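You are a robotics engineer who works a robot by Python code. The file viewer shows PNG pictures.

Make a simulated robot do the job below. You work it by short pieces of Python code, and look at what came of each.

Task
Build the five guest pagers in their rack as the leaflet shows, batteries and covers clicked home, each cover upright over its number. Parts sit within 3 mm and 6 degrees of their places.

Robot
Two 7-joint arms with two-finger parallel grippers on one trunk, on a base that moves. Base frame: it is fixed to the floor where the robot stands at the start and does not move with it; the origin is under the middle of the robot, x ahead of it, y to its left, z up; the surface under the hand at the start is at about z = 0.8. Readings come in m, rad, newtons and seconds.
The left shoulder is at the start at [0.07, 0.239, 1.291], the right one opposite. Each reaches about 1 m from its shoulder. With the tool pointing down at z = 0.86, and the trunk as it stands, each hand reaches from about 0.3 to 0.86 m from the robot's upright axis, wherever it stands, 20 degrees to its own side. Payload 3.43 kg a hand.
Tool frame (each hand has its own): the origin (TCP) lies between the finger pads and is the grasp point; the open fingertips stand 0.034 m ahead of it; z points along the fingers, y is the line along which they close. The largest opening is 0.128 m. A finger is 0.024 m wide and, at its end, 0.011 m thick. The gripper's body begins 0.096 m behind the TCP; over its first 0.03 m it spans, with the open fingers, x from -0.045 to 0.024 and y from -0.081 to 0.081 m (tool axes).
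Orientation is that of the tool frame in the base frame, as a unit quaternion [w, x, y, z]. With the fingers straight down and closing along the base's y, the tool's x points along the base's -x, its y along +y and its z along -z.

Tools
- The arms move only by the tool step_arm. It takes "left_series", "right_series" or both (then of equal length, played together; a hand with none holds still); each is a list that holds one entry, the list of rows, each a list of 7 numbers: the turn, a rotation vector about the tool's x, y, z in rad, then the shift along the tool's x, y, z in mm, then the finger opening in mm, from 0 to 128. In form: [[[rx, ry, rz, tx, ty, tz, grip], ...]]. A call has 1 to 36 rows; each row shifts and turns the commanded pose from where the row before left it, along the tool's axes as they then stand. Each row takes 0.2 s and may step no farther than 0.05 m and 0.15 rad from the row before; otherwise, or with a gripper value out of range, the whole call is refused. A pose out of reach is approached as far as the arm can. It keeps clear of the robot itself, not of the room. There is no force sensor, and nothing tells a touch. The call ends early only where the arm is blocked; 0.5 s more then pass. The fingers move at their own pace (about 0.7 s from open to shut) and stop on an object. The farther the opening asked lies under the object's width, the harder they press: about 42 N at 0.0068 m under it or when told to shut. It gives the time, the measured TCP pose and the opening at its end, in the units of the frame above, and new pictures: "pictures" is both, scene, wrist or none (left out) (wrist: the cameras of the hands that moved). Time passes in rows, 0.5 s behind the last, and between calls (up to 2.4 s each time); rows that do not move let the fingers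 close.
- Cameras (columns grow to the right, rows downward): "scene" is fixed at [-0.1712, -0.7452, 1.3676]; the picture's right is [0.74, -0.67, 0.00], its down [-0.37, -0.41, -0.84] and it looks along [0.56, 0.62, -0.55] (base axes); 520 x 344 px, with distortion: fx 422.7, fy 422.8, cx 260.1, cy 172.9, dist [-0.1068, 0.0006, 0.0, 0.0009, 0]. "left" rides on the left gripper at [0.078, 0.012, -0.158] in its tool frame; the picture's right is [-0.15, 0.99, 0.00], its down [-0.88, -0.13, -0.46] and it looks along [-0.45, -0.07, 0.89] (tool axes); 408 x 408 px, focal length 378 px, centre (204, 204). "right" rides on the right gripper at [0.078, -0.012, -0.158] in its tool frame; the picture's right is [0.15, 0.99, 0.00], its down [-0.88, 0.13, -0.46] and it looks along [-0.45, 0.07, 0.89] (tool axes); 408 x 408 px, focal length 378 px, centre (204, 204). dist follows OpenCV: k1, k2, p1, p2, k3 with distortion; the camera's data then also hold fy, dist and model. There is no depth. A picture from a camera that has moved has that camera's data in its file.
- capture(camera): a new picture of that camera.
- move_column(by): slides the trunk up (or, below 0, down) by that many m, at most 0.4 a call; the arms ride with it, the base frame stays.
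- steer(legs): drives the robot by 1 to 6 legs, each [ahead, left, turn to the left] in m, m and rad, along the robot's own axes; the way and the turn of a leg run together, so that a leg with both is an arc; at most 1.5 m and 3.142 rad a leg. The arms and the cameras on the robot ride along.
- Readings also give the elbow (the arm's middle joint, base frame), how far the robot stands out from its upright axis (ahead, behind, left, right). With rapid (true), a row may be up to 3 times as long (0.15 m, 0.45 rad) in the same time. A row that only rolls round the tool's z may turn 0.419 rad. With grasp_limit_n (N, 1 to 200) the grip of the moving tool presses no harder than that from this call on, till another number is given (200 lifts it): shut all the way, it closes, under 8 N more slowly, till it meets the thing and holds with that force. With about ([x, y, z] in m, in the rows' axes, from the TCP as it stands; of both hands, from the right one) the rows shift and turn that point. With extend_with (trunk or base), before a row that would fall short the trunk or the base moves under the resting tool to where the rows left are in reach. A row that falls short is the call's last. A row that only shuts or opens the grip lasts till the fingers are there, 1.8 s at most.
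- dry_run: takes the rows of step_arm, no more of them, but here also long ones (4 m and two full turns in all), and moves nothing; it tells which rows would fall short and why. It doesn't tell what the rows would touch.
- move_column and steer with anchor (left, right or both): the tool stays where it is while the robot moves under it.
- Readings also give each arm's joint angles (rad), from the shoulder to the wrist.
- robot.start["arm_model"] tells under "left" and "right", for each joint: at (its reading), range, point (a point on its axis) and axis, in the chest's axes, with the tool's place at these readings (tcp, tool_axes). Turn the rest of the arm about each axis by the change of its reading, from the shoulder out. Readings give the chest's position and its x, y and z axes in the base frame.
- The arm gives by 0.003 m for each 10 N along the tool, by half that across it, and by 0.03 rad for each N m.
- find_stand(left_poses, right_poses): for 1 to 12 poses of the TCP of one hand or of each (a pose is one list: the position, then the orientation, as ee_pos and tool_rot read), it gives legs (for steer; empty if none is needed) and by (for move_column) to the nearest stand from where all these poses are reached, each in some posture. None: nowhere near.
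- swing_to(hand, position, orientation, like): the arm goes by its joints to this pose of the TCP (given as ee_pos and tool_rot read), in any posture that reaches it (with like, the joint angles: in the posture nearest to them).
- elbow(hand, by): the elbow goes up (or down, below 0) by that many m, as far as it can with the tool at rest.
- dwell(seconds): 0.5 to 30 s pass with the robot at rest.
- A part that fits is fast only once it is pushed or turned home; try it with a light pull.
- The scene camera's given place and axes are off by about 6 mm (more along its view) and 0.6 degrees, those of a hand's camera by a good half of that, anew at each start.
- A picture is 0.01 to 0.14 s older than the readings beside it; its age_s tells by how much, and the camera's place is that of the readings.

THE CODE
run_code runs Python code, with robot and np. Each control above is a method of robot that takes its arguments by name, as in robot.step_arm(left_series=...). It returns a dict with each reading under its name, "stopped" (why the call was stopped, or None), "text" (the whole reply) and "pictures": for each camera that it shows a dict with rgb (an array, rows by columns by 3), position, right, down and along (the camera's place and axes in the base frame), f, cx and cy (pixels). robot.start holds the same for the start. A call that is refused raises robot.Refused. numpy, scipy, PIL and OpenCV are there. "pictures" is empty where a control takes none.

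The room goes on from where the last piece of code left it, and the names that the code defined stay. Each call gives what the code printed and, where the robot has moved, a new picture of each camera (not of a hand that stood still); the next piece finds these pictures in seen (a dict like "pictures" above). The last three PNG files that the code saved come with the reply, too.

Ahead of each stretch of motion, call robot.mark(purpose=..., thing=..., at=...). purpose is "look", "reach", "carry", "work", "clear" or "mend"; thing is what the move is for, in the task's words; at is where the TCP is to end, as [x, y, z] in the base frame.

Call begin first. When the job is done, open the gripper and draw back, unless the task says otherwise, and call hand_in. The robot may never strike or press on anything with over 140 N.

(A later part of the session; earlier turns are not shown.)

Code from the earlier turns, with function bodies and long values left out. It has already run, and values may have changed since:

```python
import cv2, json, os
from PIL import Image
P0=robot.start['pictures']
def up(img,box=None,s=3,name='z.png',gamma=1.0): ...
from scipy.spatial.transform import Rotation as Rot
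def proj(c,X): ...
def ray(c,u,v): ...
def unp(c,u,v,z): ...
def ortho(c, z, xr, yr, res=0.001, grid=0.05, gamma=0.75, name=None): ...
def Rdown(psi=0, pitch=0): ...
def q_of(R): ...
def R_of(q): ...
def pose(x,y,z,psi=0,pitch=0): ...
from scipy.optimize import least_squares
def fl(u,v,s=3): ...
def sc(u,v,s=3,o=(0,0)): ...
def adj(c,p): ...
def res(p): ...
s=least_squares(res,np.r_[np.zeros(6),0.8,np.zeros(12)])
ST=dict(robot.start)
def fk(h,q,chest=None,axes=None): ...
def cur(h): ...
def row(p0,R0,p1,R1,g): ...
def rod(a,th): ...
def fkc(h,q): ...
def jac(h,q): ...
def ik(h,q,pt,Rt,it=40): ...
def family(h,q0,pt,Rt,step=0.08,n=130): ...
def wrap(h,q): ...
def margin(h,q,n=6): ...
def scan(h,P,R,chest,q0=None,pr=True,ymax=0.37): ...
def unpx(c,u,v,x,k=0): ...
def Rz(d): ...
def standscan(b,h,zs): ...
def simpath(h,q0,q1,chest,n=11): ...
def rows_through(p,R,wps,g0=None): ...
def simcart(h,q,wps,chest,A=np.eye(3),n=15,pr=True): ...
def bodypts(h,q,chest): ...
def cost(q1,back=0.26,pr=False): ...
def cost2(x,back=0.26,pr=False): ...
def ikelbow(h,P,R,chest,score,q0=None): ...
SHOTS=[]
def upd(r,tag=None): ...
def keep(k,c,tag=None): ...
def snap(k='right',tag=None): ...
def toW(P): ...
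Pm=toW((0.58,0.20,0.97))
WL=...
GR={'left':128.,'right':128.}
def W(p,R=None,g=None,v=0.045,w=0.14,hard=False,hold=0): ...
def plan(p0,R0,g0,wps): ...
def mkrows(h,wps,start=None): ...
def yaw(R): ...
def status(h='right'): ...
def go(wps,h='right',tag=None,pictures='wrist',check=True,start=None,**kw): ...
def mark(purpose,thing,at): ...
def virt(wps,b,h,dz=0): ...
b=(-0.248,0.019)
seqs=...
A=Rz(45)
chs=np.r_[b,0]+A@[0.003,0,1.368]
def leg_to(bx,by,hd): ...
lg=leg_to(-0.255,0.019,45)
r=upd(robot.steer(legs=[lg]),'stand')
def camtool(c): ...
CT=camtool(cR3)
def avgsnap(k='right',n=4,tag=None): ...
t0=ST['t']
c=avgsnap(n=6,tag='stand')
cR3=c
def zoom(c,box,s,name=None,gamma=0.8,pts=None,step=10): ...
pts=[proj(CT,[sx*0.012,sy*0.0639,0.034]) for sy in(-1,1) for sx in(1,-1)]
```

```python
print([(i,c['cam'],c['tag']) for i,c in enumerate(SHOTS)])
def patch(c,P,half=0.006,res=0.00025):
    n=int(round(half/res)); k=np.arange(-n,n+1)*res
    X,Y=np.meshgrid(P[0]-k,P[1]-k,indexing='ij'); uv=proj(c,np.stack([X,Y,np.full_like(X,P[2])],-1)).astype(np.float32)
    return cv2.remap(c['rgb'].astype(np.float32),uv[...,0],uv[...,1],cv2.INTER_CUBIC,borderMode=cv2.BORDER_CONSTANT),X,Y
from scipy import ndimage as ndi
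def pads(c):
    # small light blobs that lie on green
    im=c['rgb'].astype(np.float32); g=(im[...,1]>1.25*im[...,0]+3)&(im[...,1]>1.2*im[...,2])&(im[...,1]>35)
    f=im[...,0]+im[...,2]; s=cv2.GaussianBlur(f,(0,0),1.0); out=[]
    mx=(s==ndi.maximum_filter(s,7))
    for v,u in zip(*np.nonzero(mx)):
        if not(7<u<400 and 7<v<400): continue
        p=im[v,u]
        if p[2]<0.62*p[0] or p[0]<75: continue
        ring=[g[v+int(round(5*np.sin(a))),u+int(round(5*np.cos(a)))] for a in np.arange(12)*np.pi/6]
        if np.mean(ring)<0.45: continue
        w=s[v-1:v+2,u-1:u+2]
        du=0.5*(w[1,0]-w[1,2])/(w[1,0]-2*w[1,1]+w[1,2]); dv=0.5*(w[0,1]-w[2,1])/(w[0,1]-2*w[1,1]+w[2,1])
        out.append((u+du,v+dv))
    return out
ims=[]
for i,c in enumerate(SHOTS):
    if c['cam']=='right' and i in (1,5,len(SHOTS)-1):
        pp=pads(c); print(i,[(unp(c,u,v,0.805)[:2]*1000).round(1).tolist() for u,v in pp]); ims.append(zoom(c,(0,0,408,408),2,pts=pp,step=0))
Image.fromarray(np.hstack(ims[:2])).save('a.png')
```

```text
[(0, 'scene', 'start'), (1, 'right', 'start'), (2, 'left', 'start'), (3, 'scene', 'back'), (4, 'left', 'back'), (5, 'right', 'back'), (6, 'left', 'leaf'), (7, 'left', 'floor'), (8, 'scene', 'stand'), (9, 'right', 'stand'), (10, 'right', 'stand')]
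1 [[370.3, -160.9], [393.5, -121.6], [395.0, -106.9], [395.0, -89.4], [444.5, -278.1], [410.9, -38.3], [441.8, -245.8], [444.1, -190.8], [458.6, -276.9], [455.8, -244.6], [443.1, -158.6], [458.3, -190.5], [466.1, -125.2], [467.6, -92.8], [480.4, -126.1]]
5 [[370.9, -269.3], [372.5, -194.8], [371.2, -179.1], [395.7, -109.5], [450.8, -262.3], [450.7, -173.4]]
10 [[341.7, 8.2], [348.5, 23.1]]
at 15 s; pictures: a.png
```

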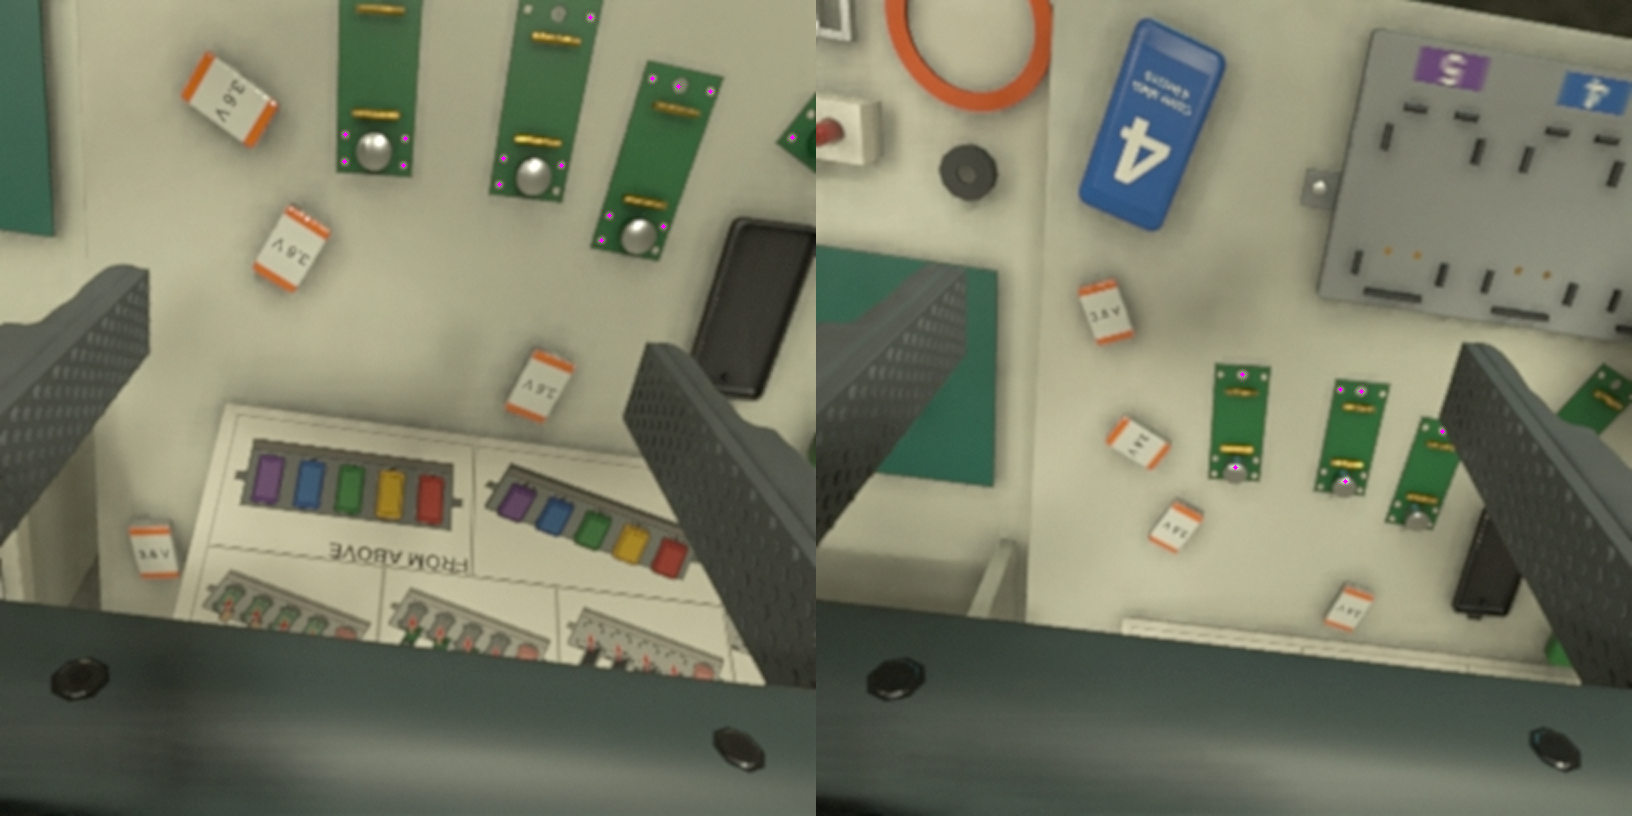

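```python
NOM={}
for h in('left','right'):
    ts=[camtool(c) for c in SHOTS if c['cam']==h]
    Rm=Rot.from_matrix([np.array([t['right'],t['down'],t['along']]).T for t in ts]).mean().as_matrix()
    NOM[h]=(np.array([0.078,0.012 if h=='left' else -0.012,-0.158]),Rm)
CAL={'left':np.zeros(6),'right':np.zeros(6),'scene':s.x[:6].copy()}
def toolpose(c):
    # mean of the TCP reading and the pose implied by the camera's data
    Rc=np.array([c['right'],c['down'],c['along']]).T; Rc=Rot.from_matrix(Rc).as_matrix()
    R=Rc@NOM[c['cam']][1].T; p=c['position']-R@NOM[c['cam']][0]
    return p,R
def cal(c,m=None,dv=None):
    if c['cam']=='scene': return adj(c,CAL['scene'] if m is None else m)
    m=CAL[c['cam']] if m is None else m
    p,R=c['tp'],c['tR']
    if USECAM: p,R=toolpose(c)
    if dv is None: dv=c.get('dv')
    if dv is not None: p=p+dv[:3]; R=Rot.from_rotvec(dv[3:]).as_matrix()@R
    Rc=R@Rot.from_rotvec(m[3:]).as_matrix()@NOM[c['cam']][1]
    d=dict(c); d['position']=p+R@(NOM[c['cam']][0]+m[:3]); d['right'],d['down'],d['along']=Rc.T; d['p']=p; d['R']=R
    return d
USECAM=True
def fingermask(c,grow=0.002):
    m=np.zeros((408,408),np.uint8); t=cal(c); g=c['grip']/2
    for sy in(-1,1):
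        pts=[t['p']+t['R']@[x,sy*y,z] for x in(-0.013-grow,0.013+grow) for (y,z) in((g-grow,0.035),(g+0.013+grow,0.035),(g-grow,-0.1),(g+0.02,-0.1),(g+0.02,0))]
        cv2.fillConvexPoly(m,cv2.convexHull(proj(t,np.array(pts)).astype(np.int32)),1)
    v0=(298,341) if c['cam']=='right' else (338,290)
    cv2.fillConvexPoly(m,np.array([[0,v0[0]],[408,v0[1]],[408,408],[0,408]]),1)
    return m>0
def visible(c,P,r=0.0):
    t=cal(c); m=None if c['cam']=='scene' else c.setdefault('fm',None)
    if c['cam']!='scene' and m is None: m=c['fm']=fingermask(c)
    Q=np.array(P)+np.array([[0,0,0],[r,r,0],[r,-r,0],[-r,r,0],[-r,-r,0]])
    if ((Q-t['position'])@t['along']).min()<0.05: return False
    uv=proj(t,Q).round().astype(int); H,Wd=c['rgb'].shape[:2]
    if uv.min()<1 or uv[:,0].max()>Wd-2 or uv[:,1].max()>H-2: return False
    return True if m is None else not m[uv[:,1],uv[:,0]].any()
def match(cref,P,c,half,search=0.009,res=0.0004):
    T,_,_=patch(cal(cref),P,half,res); I,X,Y=patch(cal(c),P,half+search,res)
    sc_=cv2.matchTemplate(cv2.GaussianBlur(I,(0,0),1),cv2.GaussianBlur(T,(0,0),1),cv2.TM_CCOEFF_NORMED); i,j=np.unravel_index(sc_.argmax(),sc_.shape)
    if not(0<i<sc_.shape[0]-1 and 0<j<sc_.shape[1]-1): return None,0
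    di=0.5*(sc_[i-1,j]-sc_[i+1,j])/(sc_[i-1,j]-2*sc_[i,j]+sc_[i+1,j]); dj=0.5*(sc_[i,j-1]-sc_[i,j+1])/(sc_[i,j-1]-2*sc_[i,j]+sc_[i,j+1])
    n=(sc_.shape[0]-1)/2; Q=np.array(P)-[(i+di-n)*res,(j+dj-n)*res,0]
    return proj(cal(c),Q),sc_.max()
FE={}
def addfe(name,ref,P,half,zg=None):
    c=SHOTS[ref]; FE[name]=dict(ref=ref,uv=proj(cal(c),np.array(P)),P=np.array(P,float),half=half,zg=zg,obs={},alive=True)
def trackall(views,search=0.009,thr=0.8,pr=True):
    for n,f in FE.items():
        if not f['alive']: continue
        cr=SHOTS[f['ref']]; P=unp(cal(cr),*f['uv'],f['P'][2]); f['obs'][f['ref']]=f['uv']
        for i in views:
            if i==f['ref'] or not visible(SHOTS[i],P,f['half']*0.8): continue
            uv,sc_=match(cr,P,SHOTS[i],f['half'],search)
            if sc_>thr: f['obs'][i]=uv
            else: f['obs'].pop(i,None)
    if pr: print({n:list(f['obs']) for n,f in FE.items() if f['alive']})
zb=0.805
addfe('b2n',1,(0.393,-0.1055,zb),0.011,'b'); addfe('b2f',1,(0.476,-0.1275,zb),0.009,'b')
addfe('b3f',1,(0.454,-0.1935,zb),0.009,'b'); addfe('b3g',1,(0.453,-0.154,zb),0.009,'b')
addfe('b4f',1,(0.455,-0.281,zb),0.009,'b'); addfe('b4g',1,(0.452,-0.241,zb),0.009,'b')
addfe('b3n',5,(0.369,-0.179,zb),0.009,'b'); addfe('b4n',5,(0.369,-0.269,zb),0.009,'b')
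addfe('b1n',10,(0.342,0.008,zb),0.011,'b'); addfe('b5n',2,(0.575,0.365,zb),0.010,'b'); addfe('b5f',2,(0.660,0.387,zb),0.009,'b')
for n,P in dict(t1=(0.579,-0.1395),t2=(0.513,-0.302),t3=(0.436,-0.340)).items(): addfe(n,1,(*P,0.812),0.013,'t')
addfe('t4',5,(0.335,-0.372,0.812),0.013,'t')
addfe('red',4,(0.403,0.228,0.822),0.02,'c'); addfe('pur',4,(0.552,0.255,0.822),0.02,'c'); addfe('yel',2,(0.757,0.233,0.822),0.02,'c'); addfe('grn',6,(0.567,0.072,0.822),0.02,'c'); addfe('blu',5,(0.222,-0.357,0.822),0.02,'c')
VIEWS=[1,2,4,5,6,10]
trackall(VIEWS)
Image.fromarray(np.hstack([cv2.resize(patch(cal(SHOTS[f['ref']]),f['P'],f['half'])[0].clip(0,255).astype(np.uint8),(80,80)) for f in FE.values()])).save('a.png')
```

```text
{'b2n': [1], 'b2f': [1, 5], 'b3f': [1, 5], 'b3g': [1, 5], 'b4f': [1, 5], 'b4g': [1, 5], 'b3n': [5], 'b4n': [5], 'b1n': [10, 6], 'b5n': [2, 4, 10], 'b5f': [2, 4], 't1': [1, 5], 't2': [1, 5], 't3': [1, 5], 't4': [5], 'red': [4, 6, 10], 'pur': [4, 10], 'yel': [2, 6], 'grn': [6], 'blu': [5]}
at 15 s; pictures: a.png
```

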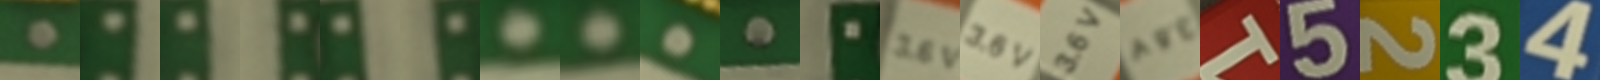

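```python
mark('reach','shell for pager 1',(0.569,0.167,0.84))
go([W((0.52,0.168,0.97),Rdown(3),80),W((0.567,0.167,0.905),Rdown(-2),76,v=0.035)],tag='C hover')
c=avgsnap(tag='C hover'); print(len(SHOTS)-1)
ortho(cal(c),0.812,(0.46,0.74),(0.03,0.31),0.00025,grid=0.02,name='a.png',gamma=0.6);
```

```text
11 rows; err mm [-1.7  1.8  2.3] deg [-0.12 -0.11  0.28]
t 19.0 right p [565.3 168.8 907.3] yaw -1.72 z [ 0.002 -0.002 -1.   ] g 0.0761 q [ 1.11  0.79 -1.33  1.06 -1.81  1.34 -2.07] elb [ 0.37  -0.096  1.231]
12
at 19 s; pictures: scene, right, a.png
```

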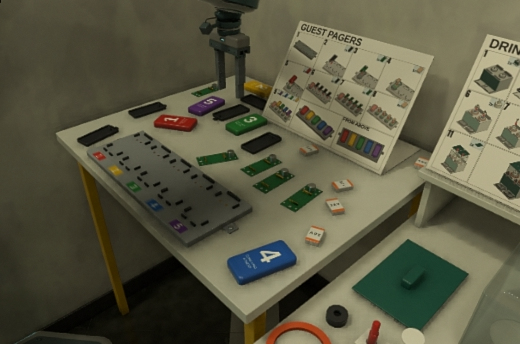

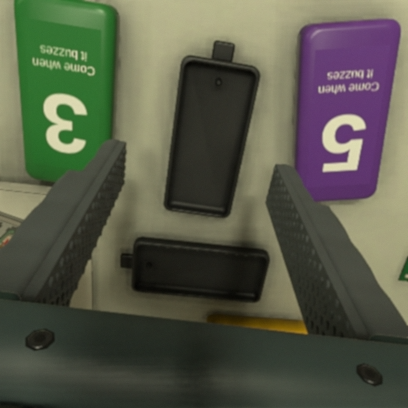

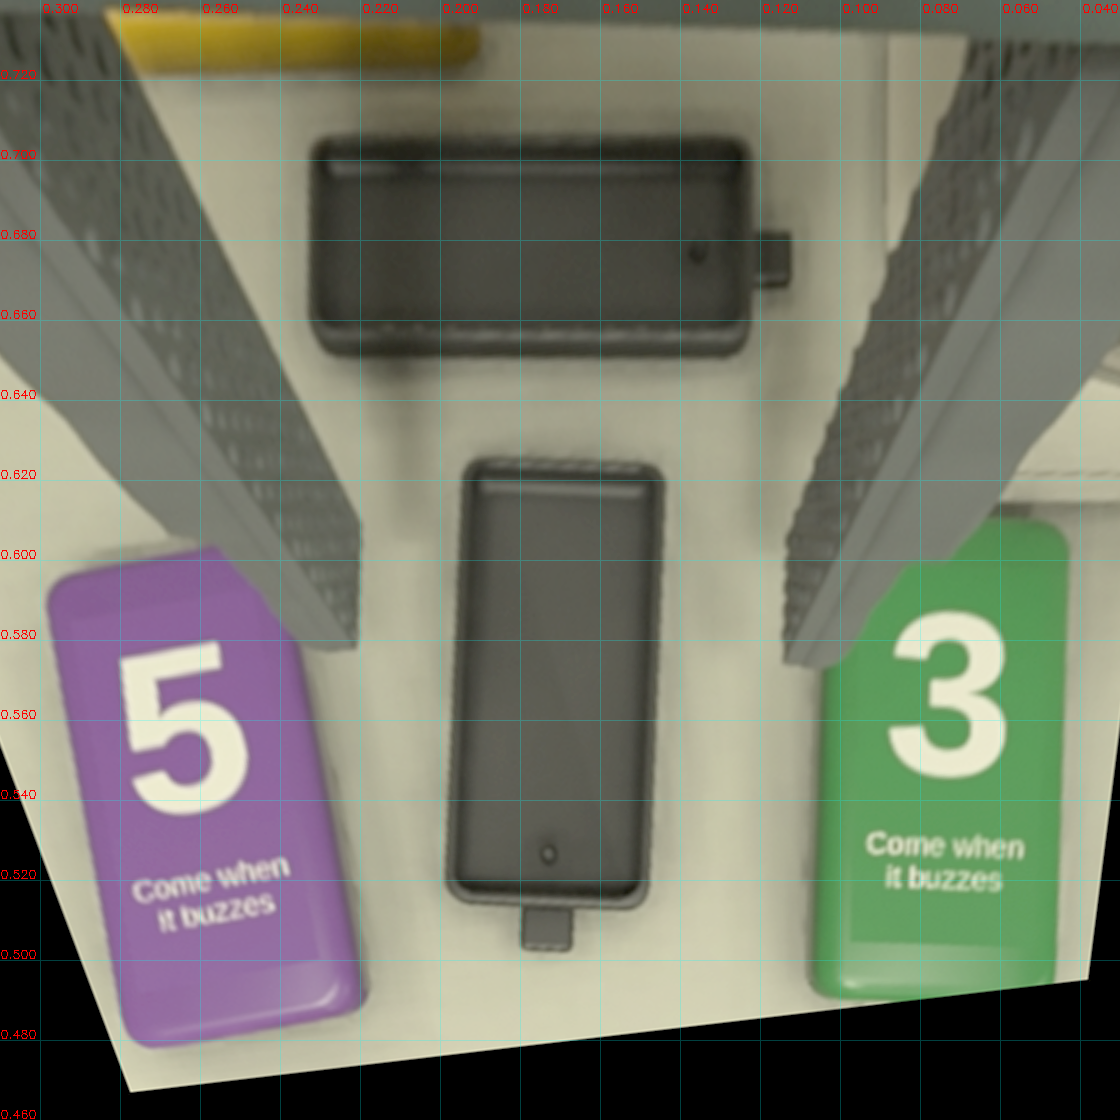

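```python
c=SHOTS[12]
Image.fromarray(np.hstack([zoom(c,(85,125,155,215),10),zoom(c,(250,145,320,235),10)])).save('a.png')
c2=P0['left']
Image.fromarray(np.hstack([zoom(c2,(35,155,105,245),10,gamma=0.6),zoom(c2,(300,120,370,210),10,gamma=0.6)])).save('b.png')
VIEWS=[1,2,4,5,6,10,12]
addfe('purt',12,(0.517,0.257,0.812),0.014,'c'); addfe('grnt',12,(0.525,0.074,0.812),0.014,'c')
for n in('purt','grnt'): FE[n]['P']=unp(cal(c),*FE[n]['uv'],0.822)
trackall(VIEWS,0.011,0.7)
```

```text
{'b2n': [1], 'b2f': [1, 5], 'b3f': [1, 5], 'b3g': [1, 5], 'b4f': [1, 5], 'b4g': [1, 5], 'b3n': [5], 'b4n': [5], 'b1n': [10, 6, 5], 'b5n': [2, 4, 10], 'b5f': [2, 4], 't1': [1, 5], 't2': [1, 5], 't3': [1, 5], 't4': [5], 'red': [4, 6, 10], 'pur': [4, 10, 12], 'yel': [2, 6], 'grn': [6], 'blu': [5], 'purt': [12, 4, 10], 'grnt': [12, 6]}
at 19 s; pictures: a.png, b.png
```

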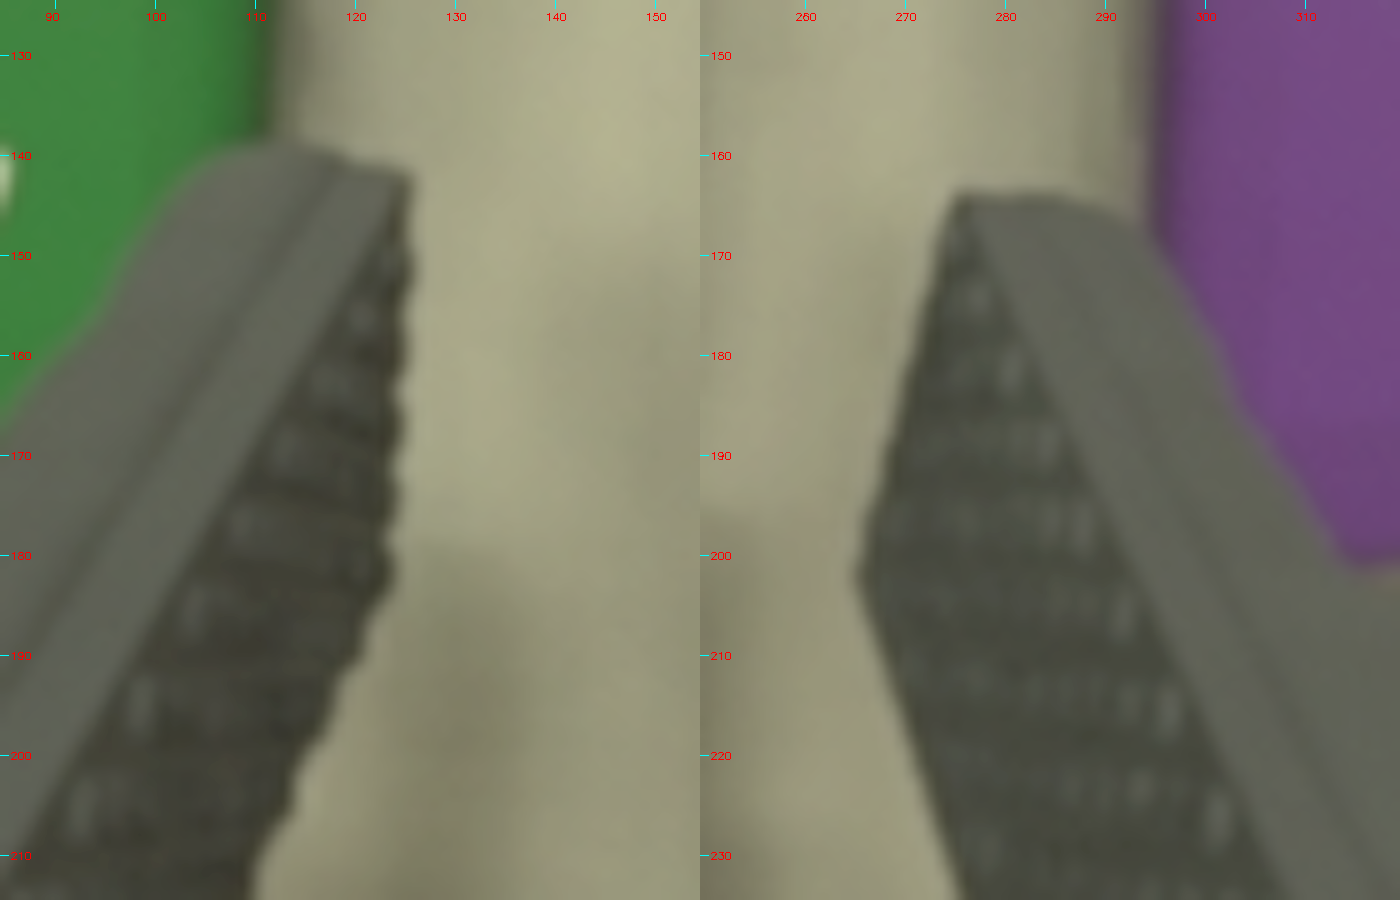

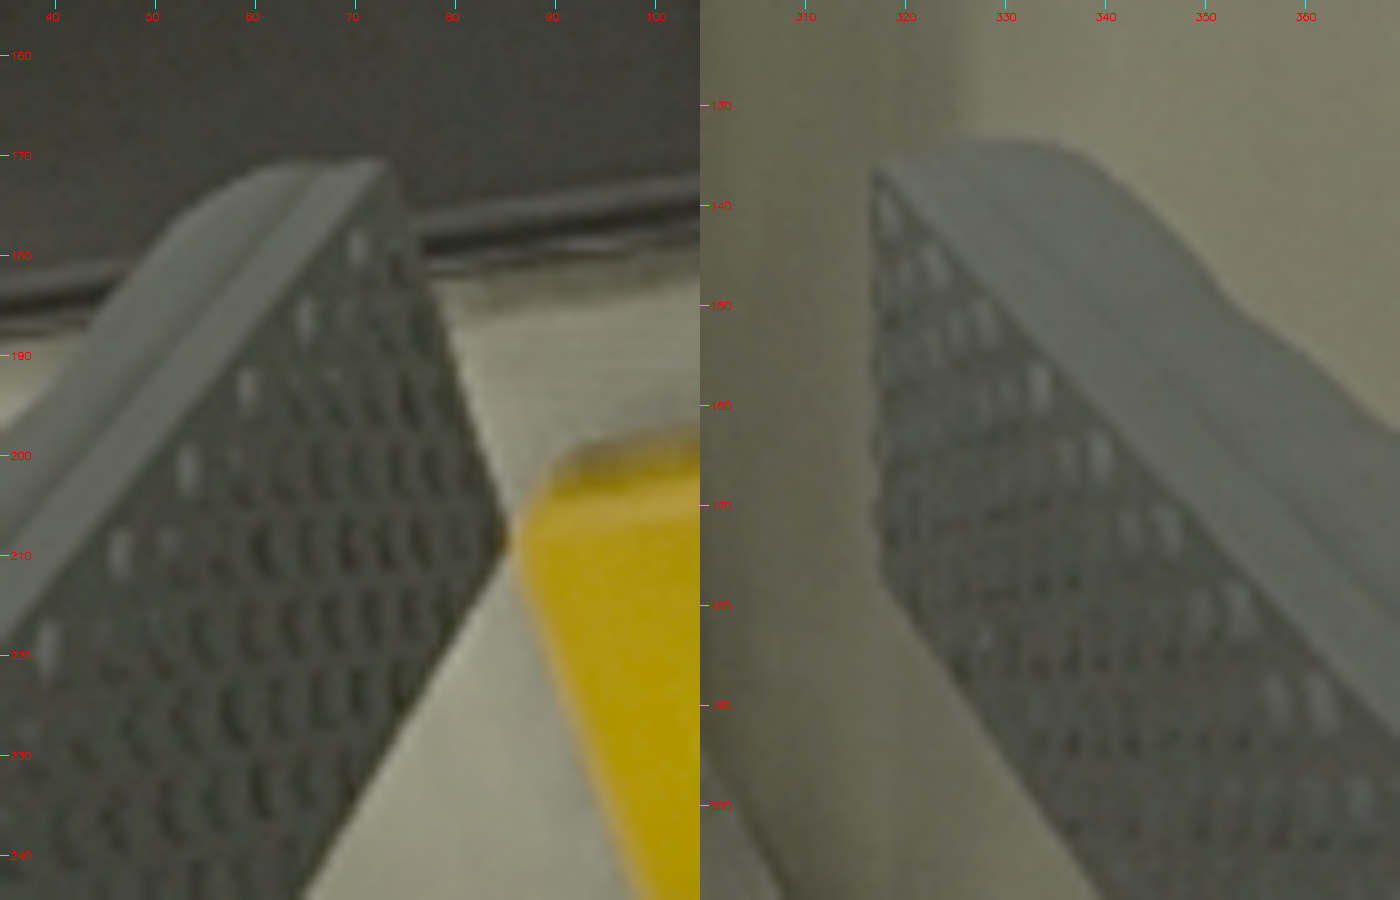

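```python
FING=[('right',.1278,-1,1,(74.3,134.0)),('right',.1278,-1,-1,(74.8,176.5)),('right',.1278,1,1,(322.7,171.0)),('right',.1278,1,-1,(310.8,208.0)),
('right',.0761,-1,1,(125.7,141.6)),('right',.0761,-1,-1,(123.3,183.3)),('right',.0761,1,1,(274.9,163.3)),('right',.0761,1,-1,(264.9,202.3)),
('left',.1282,-1,1,(73.4,170.3)),('left',.1282,-1,-1,(86.0,209.0)),('left',.1282,1,1,(316.5,135.8)),('left',.1282,1,-1,(317.0,177.8))]
def toolcam(h,m=None):
    m=CAL[h] if m is None else m; Rc=Rot.from_rotvec(m[3:]).as_matrix()@NOM[h][1]
    return dict(position=NOM[h][0]+m[:3],right=Rc[:,0],down=Rc[:,1],along=Rc[:,2],f=377.8,cx=204.,cy=204.)
ZG={}
def ba(sp=0.0006,sr=0.0015,apply=True,pr=True,ff=1e-4):
    fs=[(n,f) for n,f in FE.items() if len(f['obs'])>1]
    vs=sorted({i for n,f in fs for i in f['obs']}); gs=sorted({f['zg'] or n for n,f in fs})
    x0=np.r_[CAL['right'],CAL['left'],[0.033,0.012,0.0008,0.0],np.zeros(6*len(vs)),[np.mean([f['P'][2] for n,f in fs if (f['zg'] or n)==g]) for g in gs],np.ravel([f['P'][:2] for n,f in fs])]
    o1=16;o2=o1+6*len(vs);o3=o2+len(gs)
    def res(x,det=False):
        m={'right':x[:6],'left':x[6:12]}; r=[]; cams={i:cal(SHOTS[i],m[SHOTS[i]['cam']],x[o1+6*k:o1+6*k+6]) for k,i in enumerate(vs)}
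        for c in cams.values(): c['f']=377.8*(1+x[15])
        D={}
        for k,(n,f) in enumerate(fs):
            P=np.r_[x[o3+2*k:o3+2*k+2],x[o2+gs.index(f['zg'] or n)]]
            for i,uv in f['obs'].items(): e=proj(cams[i],P)-uv; r.append(e/0.35); D[n,i]=e
        tc={h:toolcam(h,m[h]) for h in m}
        for c in tc.values(): c['f']=377.8*(1+x[15])
        for h,g,sy,sx,uv in FING: e=proj(tc[h],[sx*x[13],sy*(g/2+x[14]),x[12]])-uv; r.append(e/0.4); D[h,g,sy,sx]=e
        if det: return D
        pri=np.array([.004,.004,.006,.007,.007,.007])
        return np.r_[np.ravel(r),x[:6]/pri,x[6:12]/pri,(x[12]-0.0335)/0.0015,(x[13]-0.012)/0.0007,(x[14]-0.0005)/0.001,x[15]/ff,x[o1:o2]/np.tile([sp]*3+[sr]*3,len(vs))]
    s=least_squares(res,x0,x_scale=0.001,loss='soft_l1',f_scale=2); x=s.x; sd=np.sqrt(np.diag(np.linalg.inv(s.jac.T@s.jac)))
    if pr:
        print('cost',round(s.cost,1),'n',len(s.fun)-len(x)); print('right',x[:6]*1000,'sd',sd[:6]*1000); print('left',x[6:12]*1000); print('fing',x[12:16]*1000,sd[12:16]*1000)
        print({g:(round(x[o2+k]*1000,1),round(sd[o2+k]*1000,1)) for k,g in enumerate(gs)})
        for k,i in enumerate(vs): print(i,SHOTS[i]['cam'],SHOTS[i]['tag'],(x[o1+6*k:o1+6*k+6]*1000).round(1))
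        print('big',{k:e.round(1).tolist() for k,e in res(x,True).items() if np.abs(e).max()>0.9})
    if apply:
        CAL['right']=x[:6].copy();CAL['left']=x[6:12].copy()
        for k,i in enumerate(vs): SHOTS[i]['dv']=x[o1+6*k:o1+6*k+6].copy(); SHOTS[i]['fm']=None
        for k,g in enumerate(gs): ZG[g]=x[o2+k]
        for k,(n,f) in enumerate(fs): f['P']=np.r_[x[o3+2*k:o3+2*k+2],ZG[f['zg'] or n]]
    return s.cost
USECAM=False; ba(apply=False)
USECAM=True; ba(apply=False,ff=0.02); ba()
```

```text
cost 16.0 n 63
right [-1.394  2.227  6.185 -6.996 -1.714 -3.964] sd [0.547 0.513 1.263 2.227 1.988 1.362]
left [-0.215  3.129  2.47  -3.872 -2.229  0.687]
fing [33.919 11.707  0.895  0.001] [1.197 0.092 0.26  0.1  ]
{'b': (np.float64(801.2), np.float64(1.3)), 'c': (np.float64(817.3), np.float64(1.3)), 't': (np.float64(811.3), np.float64(1.8))}
1 right start [ 0.3  0.3 -0.1  0.6 -0.5 -0.1]
2 left start [ 0.3  0.6  0.1  0.8 -0.3  0. ]
4 left back [ 0.2 -0.  -0.2 -0.4  0.1 -0.3]
5 right back [-0.1 -0.   0.1  0.3  0.2 -0.4]
6 left leaf [ 0.3  0.2  0.1  0.2 -0.2 -0. ]
10 right stand [-0.3 -0.1  0.1 -0.1  0.3  0.3]
12 right C hover [-0.7 -1.2 -0.2 -0.7  0.3  0.4]
big {('right', 0.1278, 1, 1): [-0.1, -1.0]}
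cost 15.7 n 63
right [-1.128  2.672  4.78  -4.765 -2.589 -3.882] sd [0.73  0.512 1.453 2.231 2.038 1.358]
left [-0.251  2.42   1.046 -6.759 -1.613 -0.876]
fing [32.805 11.76   1.119 -2.692] [1.212 0.093 0.265 3.922]
{'b': (np.float64(803.8), np.float64(1.5)), 'c': (np.float64(820.0), np.float64(1.3)), 't': (np.float64(813.5), np.float64(1.9))}
1 right start [ 0.1  0.1  0.1  0.3 -0.2 -0.3]
2 left start [ 0.5 -0.  -0.   0.1 -0.5  0.1]
4 left back [ 0.1  0.2 -0.1  0.1  0.4  0.8]
5 right back [ 0.1  0.2  0.2  0.6 -0.2 -0.1]
6 left leaf [-0.1  0.6 -0.1  0.9 -0.1 -0.6]
10 right stand [-0.2 -0.3  0.2 -0.5 -0.   0.5]
12 right C hover [-0.6 -1.  -0.2 -0.6  0.3  0.5]
big {}
cost 15.9 n 63
right [-0.798  2.664  4.293 -4.6   -2.871 -3.888] sd [0.555 0.514 1.269 2.221 2.012 1.36 ]
left [ 0.076  2.388  0.563 -7.073 -1.883 -0.871]
fing [32.855 11.767  1.139 -0.002] [1.206 0.092 0.264 0.1  ]
{'b': (np.float64(803.3), np.float64(1.3)), 'c': (np.float64(819.9), np.float64(1.3)), 't': (np.float64(813.1), np.float64(1.8))}
1 right start [ 0.1  0.2  0.   0.4 -0.2 -0.3]
2 left start [ 0.5 -0.1 -0.  -0.  -0.5  0.1]
4 left back [ 0.1  0.2 -0.1  0.   0.4  0.8]
5 right back [ 0.1  0.2  0.2  0.8 -0.2 -0. ]
6 left leaf [-0.1  0.6 -0.2  1.1 -0.2 -0.6]
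10 right stand [-0.1 -0.4  0.3 -0.8 -0.2  0.4]
12 right C hover [-0.5 -0.9 -0.2 -0.6  0.2  0.5]
big {}
at 19 s; pictures: none, as the robot has not moved
```

```python
def integ(p,R,rows):
    p=np.array(p,float);R=R.copy()
    for r_ in rows: p=p+R@np.array(r_[3:6])/1000; R=R@Rot.from_rotvec(r_[:3]).as_matrix()
    return p,R
c6,c7=SHOTS[6],SHOTS[7]
rowsL=rows_through(c6['tp'],c6['tR'],WL)
pe,Re=integ(Pm,Rdown(0,30),rowsL); print('pred',pe*1000,'read',c7['tp']*1000,'cam',toolpose(c7)[0]*1000)
print(Rot.from_matrix(c7['tR']@Re.T).as_rotvec()*1000,Rot.from_matrix(toolpose(c7)[1]@Re.T).as_rotvec()*1000)
print('cmd',Pm*1000,'read',c6['tp']*1000,'cam',toolpose(c6)[0]*1000,Rot.from_matrix(c6['tR']@Rdown(0,30).T).as_rotvec()*1000,Rot.from_matrix(toolpose(c6)[1]@Rdown(0,30).T).as_rotvec()*1000)
for i,c in enumerate(SHOTS):
    if c['cam']!='scene':
        p,R=toolpose(c); print(i,c['cam'],'cam-read',((p-c['tp'])*1000).round(1),(Rot.from_matrix(R@c['tR'].T).as_rotvec()*1000).round(1))
def samp(c,P):
    uv=proj(c,P).astype(np.float32); sh=uv.shape[:-1]; uv=uv.reshape(-1,sh[-1],2)
    return cv2.remap(c['rgb'].astype(np.float32),uv[...,0],uv[...,1],cv2.INTER_CUBIC,borderMode=cv2.BORDER_REPLICATE).reshape(*sh,3),uv.reshape(*sh,2)
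def fitrect(c0,x,y,th,L,Wd,ztop,zbot,score,srch=0.004,corner=0.008,skip=None,fixed=False,pr=True,mask=True,it=2):
    # score(rgb) is high inside the part; returns x,y,th(deg),L,W
    c=cal(c0); fm=fingermask(c0,0.001) if mask else np.zeros((408,408),bool); par=np.array([x,y,np.radians(th),L,Wd])
    for k in range(it):
        ex=np.array([np.cos(par[2]),np.sin(par[2]),0]); ey=np.array([-ex[1],ex[0],0]); C=np.r_[par[:2],0]; E=[]
        for si,(n,t,hn,ht) in enumerate([(ex,ey,par[3]/2,par[4]/2),(-ex,ey,par[3]/2,par[4]/2),(ey,ex,par[4]/2,par[3]/2),(-ey,ex,par[4]/2,par[3]/2)]):
            z=zbot if (c['position']-(C+n*hn))@n>0 else ztop
            ts=np.arange(-ht+corner,ht-corner+1e-6,0.001)
            if skip: ts=np.array([a for a in ts if not skip(si,a)])
            if not len(ts): continue
            ds=np.arange(-srch,srch,0.0001)
            P=C+[0,0,z]+ts[:,None,None]*t+(hn+ds)[None,:,None]*n
            I,uv=samp(c,P); S=ndi.gaussian_filter(score(I),(0.7,3)); G=-np.gradient(S,axis=1)
            for a in range(len(ts)):
                j=G[a].argmax(); q=uv[a].round().astype(int)
                if q.min()<1 or q.max()>406 or j<2 or j>len(ds)-3: continue
                if fm[q[max(0,j-8):j+9,1],q[max(0,j-8):j+9,0]].any(): continue
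                E.append((si,P[a,j,0],P[a,j,1]))
        E=np.array(E); si=E[:,0].astype(int)
        def res(p):
            d=E[:,1:]-p[:2]; u=d@[np.cos(p[2]),np.sin(p[2])]; v=d@[-np.sin(p[2]),np.cos(p[2])]
            w=1e3 if fixed else 0.3
            return np.r_[np.choose(si,[u-p[3]/2,-u-p[3]/2,v-p[4]/2,-v-p[4]/2])*1000,(p[3]-L)*1000*w,(p[4]-Wd)*1000*w]
        s=least_squares(res,par,loss='cauchy',f_scale=0.3 if k else 1,x_scale=0.001); par=s.x; srch=min(srch,0.002)
    out=np.array([par[0],par[1],np.degrees(par[2]),par[3],par[4]])
    if pr: print('rect x %.1f y %.1f th %.2f L %.1f W %.1f'%(out[0]*1e3,out[1]*1e3,out[2],out[3]*1e3,out[4]*1e3),'n',np.bincount(si,minlength=4),'med res',[round(float(np.median(np.abs(s.fun[:-2][si==k]))),2) if (si==k).any() else None for k in range(4)])
    return out
dark=lambda I:-I.mean(-1)
tabskip=lambda si,a: si==1 and abs(a)<0.009
for zt_ in(0.807,0.810,0.813):
    print(zt_)
    for i in(12,4,6): fitrect(SHOTS[i],0.57,0.169,-2,0.111,0.051,zt_,0.802,dark,skip=tabskip)
```

```text
pred [-160.402  209.432  658.241] read [-158.7  210.2  658.6] cam [-158.694  209.625  658.656]
[ 2.458 -2.448 -3.407] [ 2.796 -1.043 -3.049]
cmd [338.3 134.7 970. ] read [338.  133.5 969.8] cam [340.055 132.703 971.066] [ 2.45   3.554 -1.415] [ 1.577  3.986 -0.351]
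1 right cam-read [ 0.8 -0.2  0.1] [ 1.3 -0.6 -1. ]
2 left cam-read [0.1 1.3 0.8] [-0.8 -0.3 -0. ]
4 left cam-read [ 0.5 -1.1 -0.4] [ 0.6 -1.5 -1.7]
5 right cam-read [-0.1 -0.1  1. ] [ 0.8  1.4 -3.1]
6 left cam-read [ 2.1 -0.8  1.3] [-0.9  0.4  1.1]
7 left cam-read [ 0.  -0.6  0.1] [0.3 1.4 0.4]
9 right cam-read [-0.8  1.1 -0.9] [-0.5 -1.   2.1]
10 right cam-read [-0.8  1.1 -0.9] [-0.5 -1.   2.1]
11 right cam-read [-0.1  0.4  0.6] [-0.5 -0.7 -1.4]
12 right cam-read [-0.1  0.4  0.6] [-0.5 -0.7 -1.4]
0.807
rect x 570.9 y 171.3 th -1.27 L 112.4 W 54.7 n [39 21 97 97] med res [0.18, 0.18, 0.34, 0.7]
rect x 571.4 y 173.3 th -1.96 L 111.7 W 51.3 n [35 17 96 96] med res [0.27, 0.07, 0.08, 0.12]
rect x 573.3 y 171.4 th -0.47 L 113.4 W 54.1 n [38 20 96 97] med res [0.19, 0.22, 0.35, 0.63]
0.81
rect x 570.0 y 171.4 th -2.27 L 110.9 W 55.0 n [38 20 95 95] med res [0.08, 0.06, 0.02, 0.57]
rect x 570.4 y 173.7 th -1.99 L 109.7 W 50.6 n [36 18 94 94] med res [0.2, 0.08, 0.08, 0.05]
rect x 572.2 y 171.5 th -0.74 L 111.1 W 54.3 n [38 20 95 95] med res [0.51, 0.37, 0.09, 0.64]
0.813
rect x 569.2 y 171.4 th -2.18 L 109.2 W 54.4 n [37 19 93 93] med res [0.06, 0.03, 0.02, 0.58]
rect x 569.2 y 171.5 th -2.00 L 107.6 W 55.0 n [39 21 92 92] med res [0.26, 0.08, 0.07, 0.36]
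rect x 569.7 y 171.8 th -1.59 L 106.3 W 55.1 n [39 21 90 90] med res [0.45, 0.17, 0.07, 0.86]
at 19 s; pictures: none, as the robot has not moved
```

```python
def view(c0,x,y,z,th=0,hx=0.075,hy=0.05,res=0.00015,gamma=0.65,rects=(),pts=(),name=None,ticks=True):
    c=cal(c0); ex=Rz(th)[:,0]; ey=Rz(th)[:,1]; C=np.array([x,y,z])
    a=np.arange(hx,-hx,-res); b=np.arange(hy,-hy,-res)
    P=C+a[:,None,None]*ex+b[None,:,None]*ey; uv=proj(c,P).astype(np.float32)
    o=cv2.remap(c0['rgb'],uv[...,0],uv[...,1],cv2.INTER_CUBIC); o=(255*(o/255.)**gamma).astype(np.uint8).copy()
    def px(Q):
        d=np.array(Q,float)-c['position']; Q=c['position']+d*(z-c['position'][2])/d[2]-C
        return (int(round((hy-Q@ey)/res*16)),int(round((hx-Q@ex)/res*16)))
    for (rx,ry,rth,L,Wd,rz,col) in rects:
        A=Rz(rth); q=[px(np.array([rx,ry,rz])+A@[sx*L/2,sy*Wd/2,0]) for sx,sy in((1,1),(1,-1),(-1,-1),(-1,1))]
        cv2.polylines(o,[np.array(q)],True,col,1,cv2.LINE_AA,4)
    for Q in pts: cv2.circle(o,px(Q),40,(255,0,255),-1,cv2.LINE_AA,4)
    if ticks:
        for k in range(-int(hx*200),int(hx*200)+1):
            r=int(round((hx-k*0.005)/res)); cv2.line(o,(0,r),(10 if k%2==0 else 5,r),(0,255,255),1)
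            if k%2==0: cv2.putText(o,str(k*5),(12,r+4),0,0.35,(255,0,0),1)
        for k in range(-int(hy*200),int(hy*200)+1):
            r=int(round((hy-k*0.005)/res)); cv2.line(o,(r,0),(r,10 if k%2==0 else 5),(0,255,255),1)
            if k%2==0: cv2.putText(o,str(k*5),(r-8,22),0,0.35,(255,0,0),1)
    if name: Image.fromarray(o).save(name)
    return o
def save(ims,name='a.png'):
    H=max(i.shape[0] for i in ims); Image.fromarray(np.hstack([np.pad(i,((0,H-i.shape[0]),(0,4),(0,0))) for i in ims])).save(name)
R_=[(0.570,0.1735,-2.1,0.110,0.0505,0.810,(255,0,0))]
save([view(SHOTS[i],0.57,0.1735,0.810,-2.1,hy=0.04,rects=R_) for i in(12,4,6)])
```

```text
at 19 s; pictures: a.png
```

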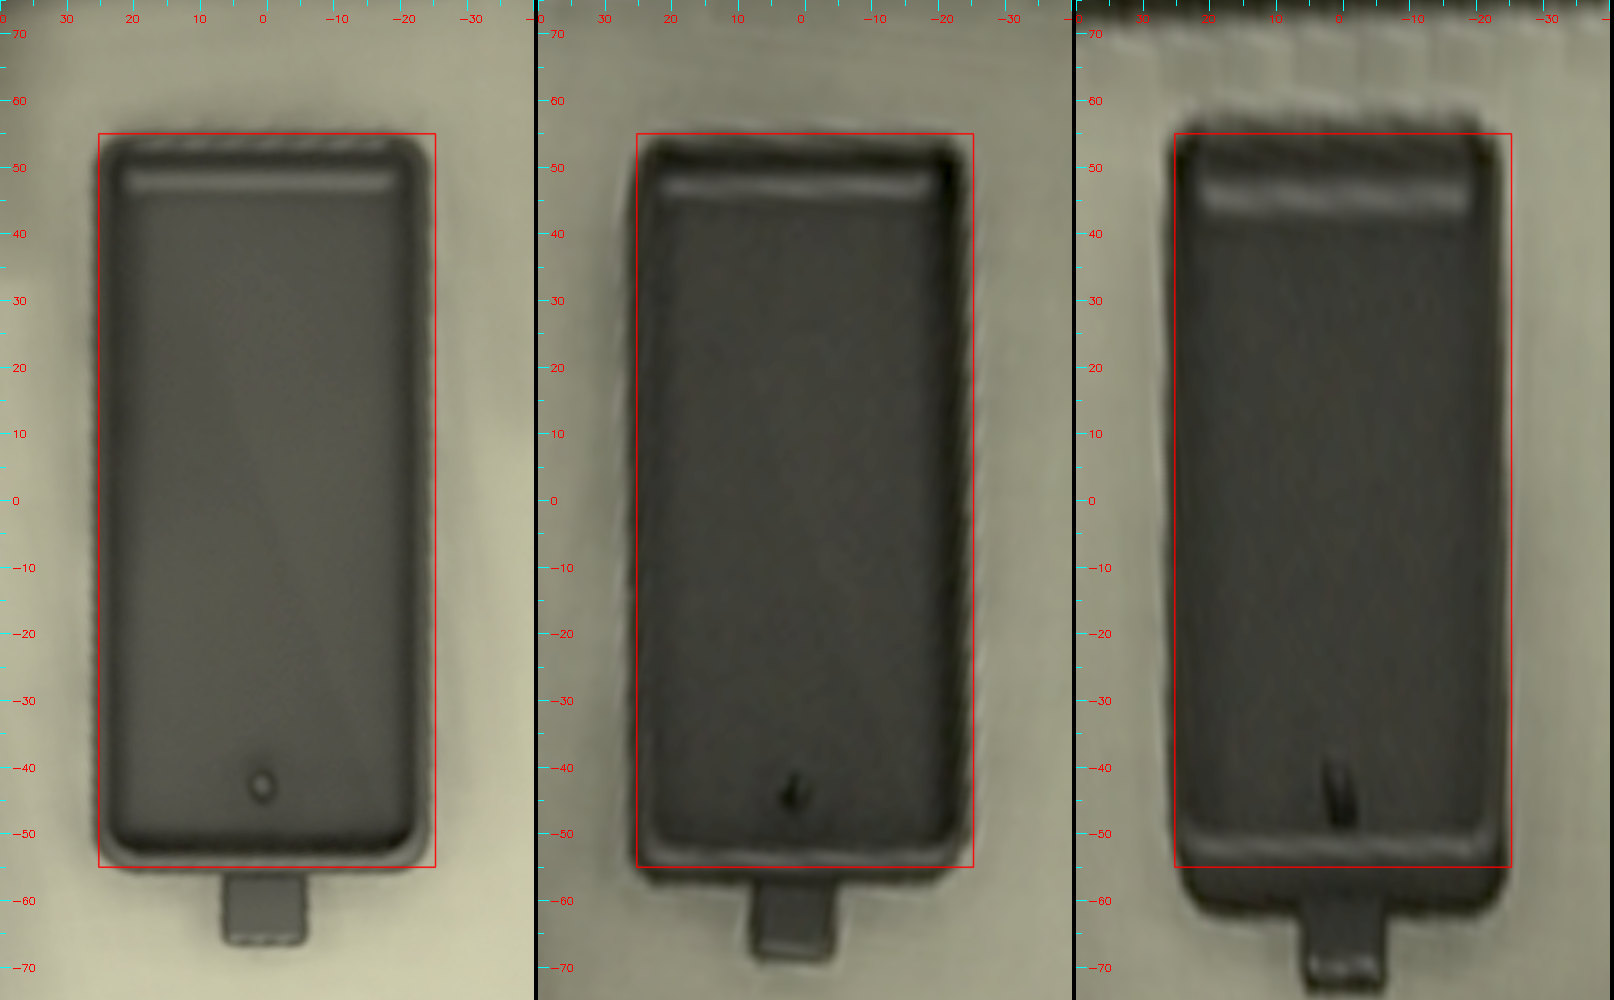

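```python
c0=SHOTS[12]; sh=fitrect(c0,0.57,0.1738,-2.1,0.1105,0.050,0.810,0.802,dark,skip=tabskip,srch=0.003)
def here(c0): t=cal(c0); return t['p'],t['R']
Pg=np.array([sh[0],sh[1],0.8375])
mark('reach','shell for pager 1',Pg)
go([W(Pg+[0,0,0.02],Rdown(sh[2]),70,v=0.03),W(Pg,v=0.012),W(Pg,g=0,hard=True)],start=here(c0),grasp_limit_n=20,tag='C grip')
c=avgsnap(tag='C grip'); print(len(SHOTS)-1,here(c)[0]*1000)
zoom(c,(60,20,340,300),4,'a.png',gamma=0.6,step=20);
```

```text
rect x 570.1 y 174.3 th -2.12 L 110.9 W 50.9 n [35 17 95 95] med res [0.1, 0.0, 0.0, 0.0]
5 rows; err mm [0.7 2.2 4.8] deg [-0.34  0.12  0.05]
t 25.0 right p [570.8 176.5 842.3] yaw -2.06 z [-0.002 -0.006 -1.   ] g 0.0389 q [ 1.06  0.66 -1.34  0.81 -1.8   1.24 -2.19] elb [ 0.355 -0.05   1.202]
14 [572.696 177.745 843.785]
at 25 s; pictures: scene, right, a.png
```

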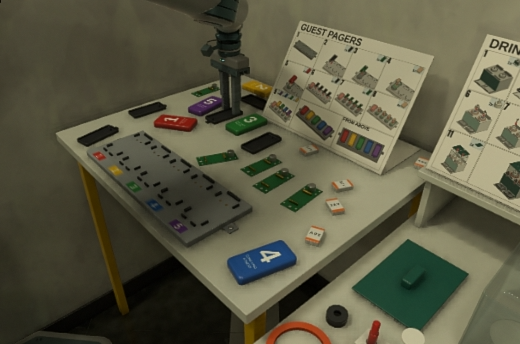

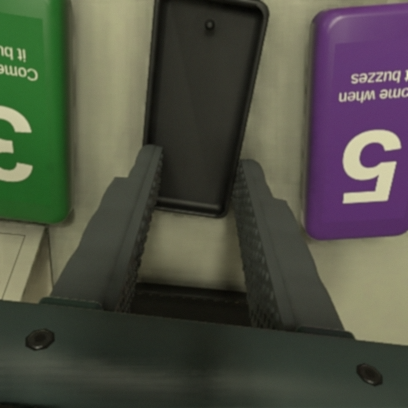

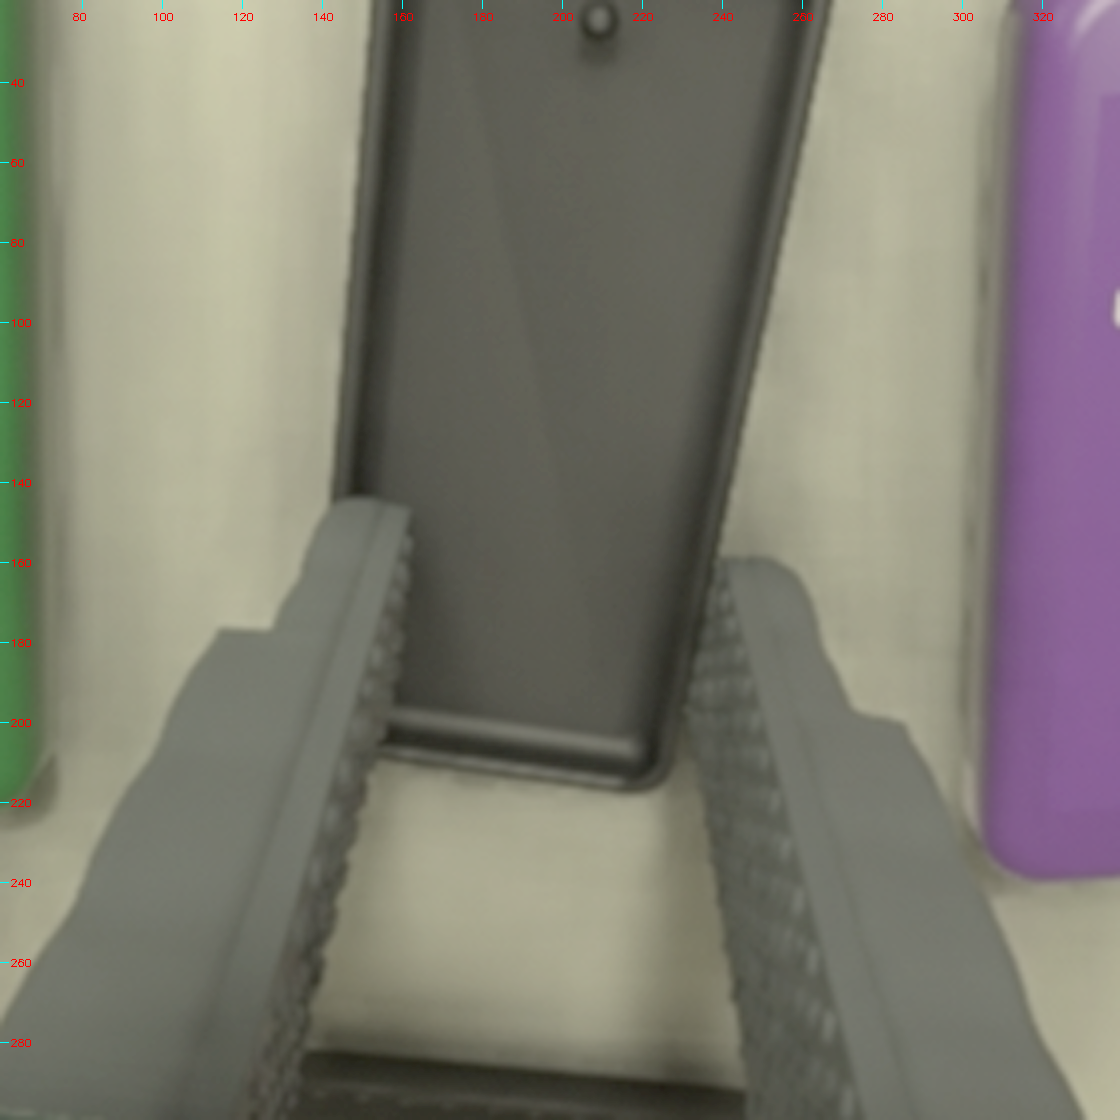

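```python
p,R=here(c)
mark('mend','shell for pager 1',Pg+[0,0,0.015])
rows=[[0,0,0,0,0,-14,39],[0,0,0,0,0,0,39],[0,0,0,0,0,0,70]]
r=upd(robot.step_arm(right_series=[rows],pictures='wrist'),'C re'); GR['right']=70; status()
c=avgsnap(tag='C re'); print(len(SHOTS)-1,here(c)[0]*1000,'if commanded is kept:',(Pg+[0,0,0.014])*1000)
sh=fitrect(c,sh[0],sh[1],sh[2],0.1109,0.0509,0.810,0.802,dark,skip=tabskip,srch=0.004)
save([view(c,sh[0],sh[1],0.810,sh[2],rects=[(*sh,0.81,(255,0,0))])])
```

```text
t 26.1 right p [570.8 174.4 849.8] yaw -2.06 z [ 0.002 -0.    -1.   ] g 0.0699 q [ 1.06  0.7  -1.34  0.87 -1.81  1.24 -2.16] elb [ 0.357 -0.064  1.204]
16 [571.006 174.19  850.456] if commanded is kept: [570.112 174.3   851.5  ]
rect x 567.7 y 176.0 th -1.29 L 110.7 W 48.3 n [22 15 95 70] med res [0.76, 0.99, 0.78, 0.77]
at 26 s; pictures: scene, right, a.png
```

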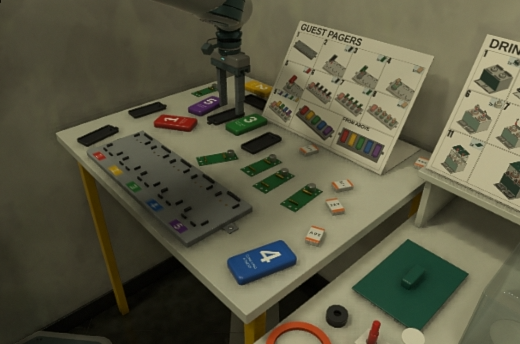

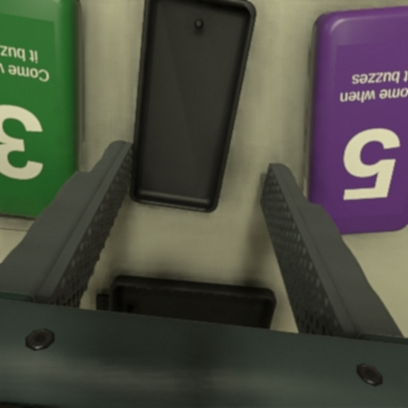

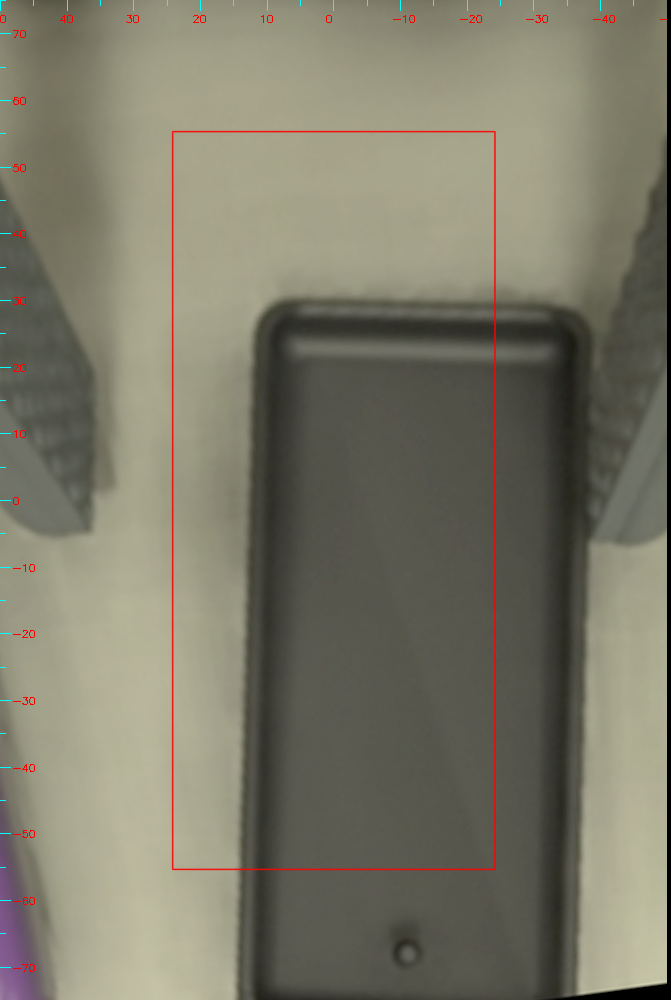

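```python
sh=fitrect(c,0.5425,0.1642,-2.7,0.1109,0.0509,0.810,0.802,dark,skip=lambda si,a:si==1,srch=0.003,fixed=True)
save([view(c,sh[0],sh[1],0.810,sh[2],rects=[(*sh,0.81,(255,0,0))])],'b.png')
Pg=np.array([sh[0],sh[1],0.8372])
mark('mend','shell for pager 1',Pg)
go([W(Pg+[0,0,0.013],Rdown(sh[2]),72,v=0.02,hard=True,hold=1),W(Pg,g=66,v=0.007,hard=True,hold=2),W(Pg,g=0,hard=True)],start=here(c),tag='C grip')
c=avgsnap(tag='C grip'); print(len(SHOTS)-1,here(c)[0]*1000)
zoom(c,(60,20,340,300),4,'a.png',gamma=0.6,step=20);
```

```text
rect x 542.1 y 164.4 th -2.66 L 110.9 W 50.9 n [35  0 95 64] med res [0.01, None, 0.09, 0.2]
8 rows; err mm [-0.7 -0.3  0.8] deg [0.12 0.34 0.14]
t 29.1 right p [541.4 164.1 838. ] yaw -2.52 z [-0.006  0.002 -1.   ] g 0.0504 q [ 1.01  0.75 -1.35  1.02 -1.83  1.23 -2.05] elb [ 0.356 -0.093  1.2  ]
18 [542.471 165.264 838.157]
at 29 s; pictures: scene, right, b.png, a.png
```

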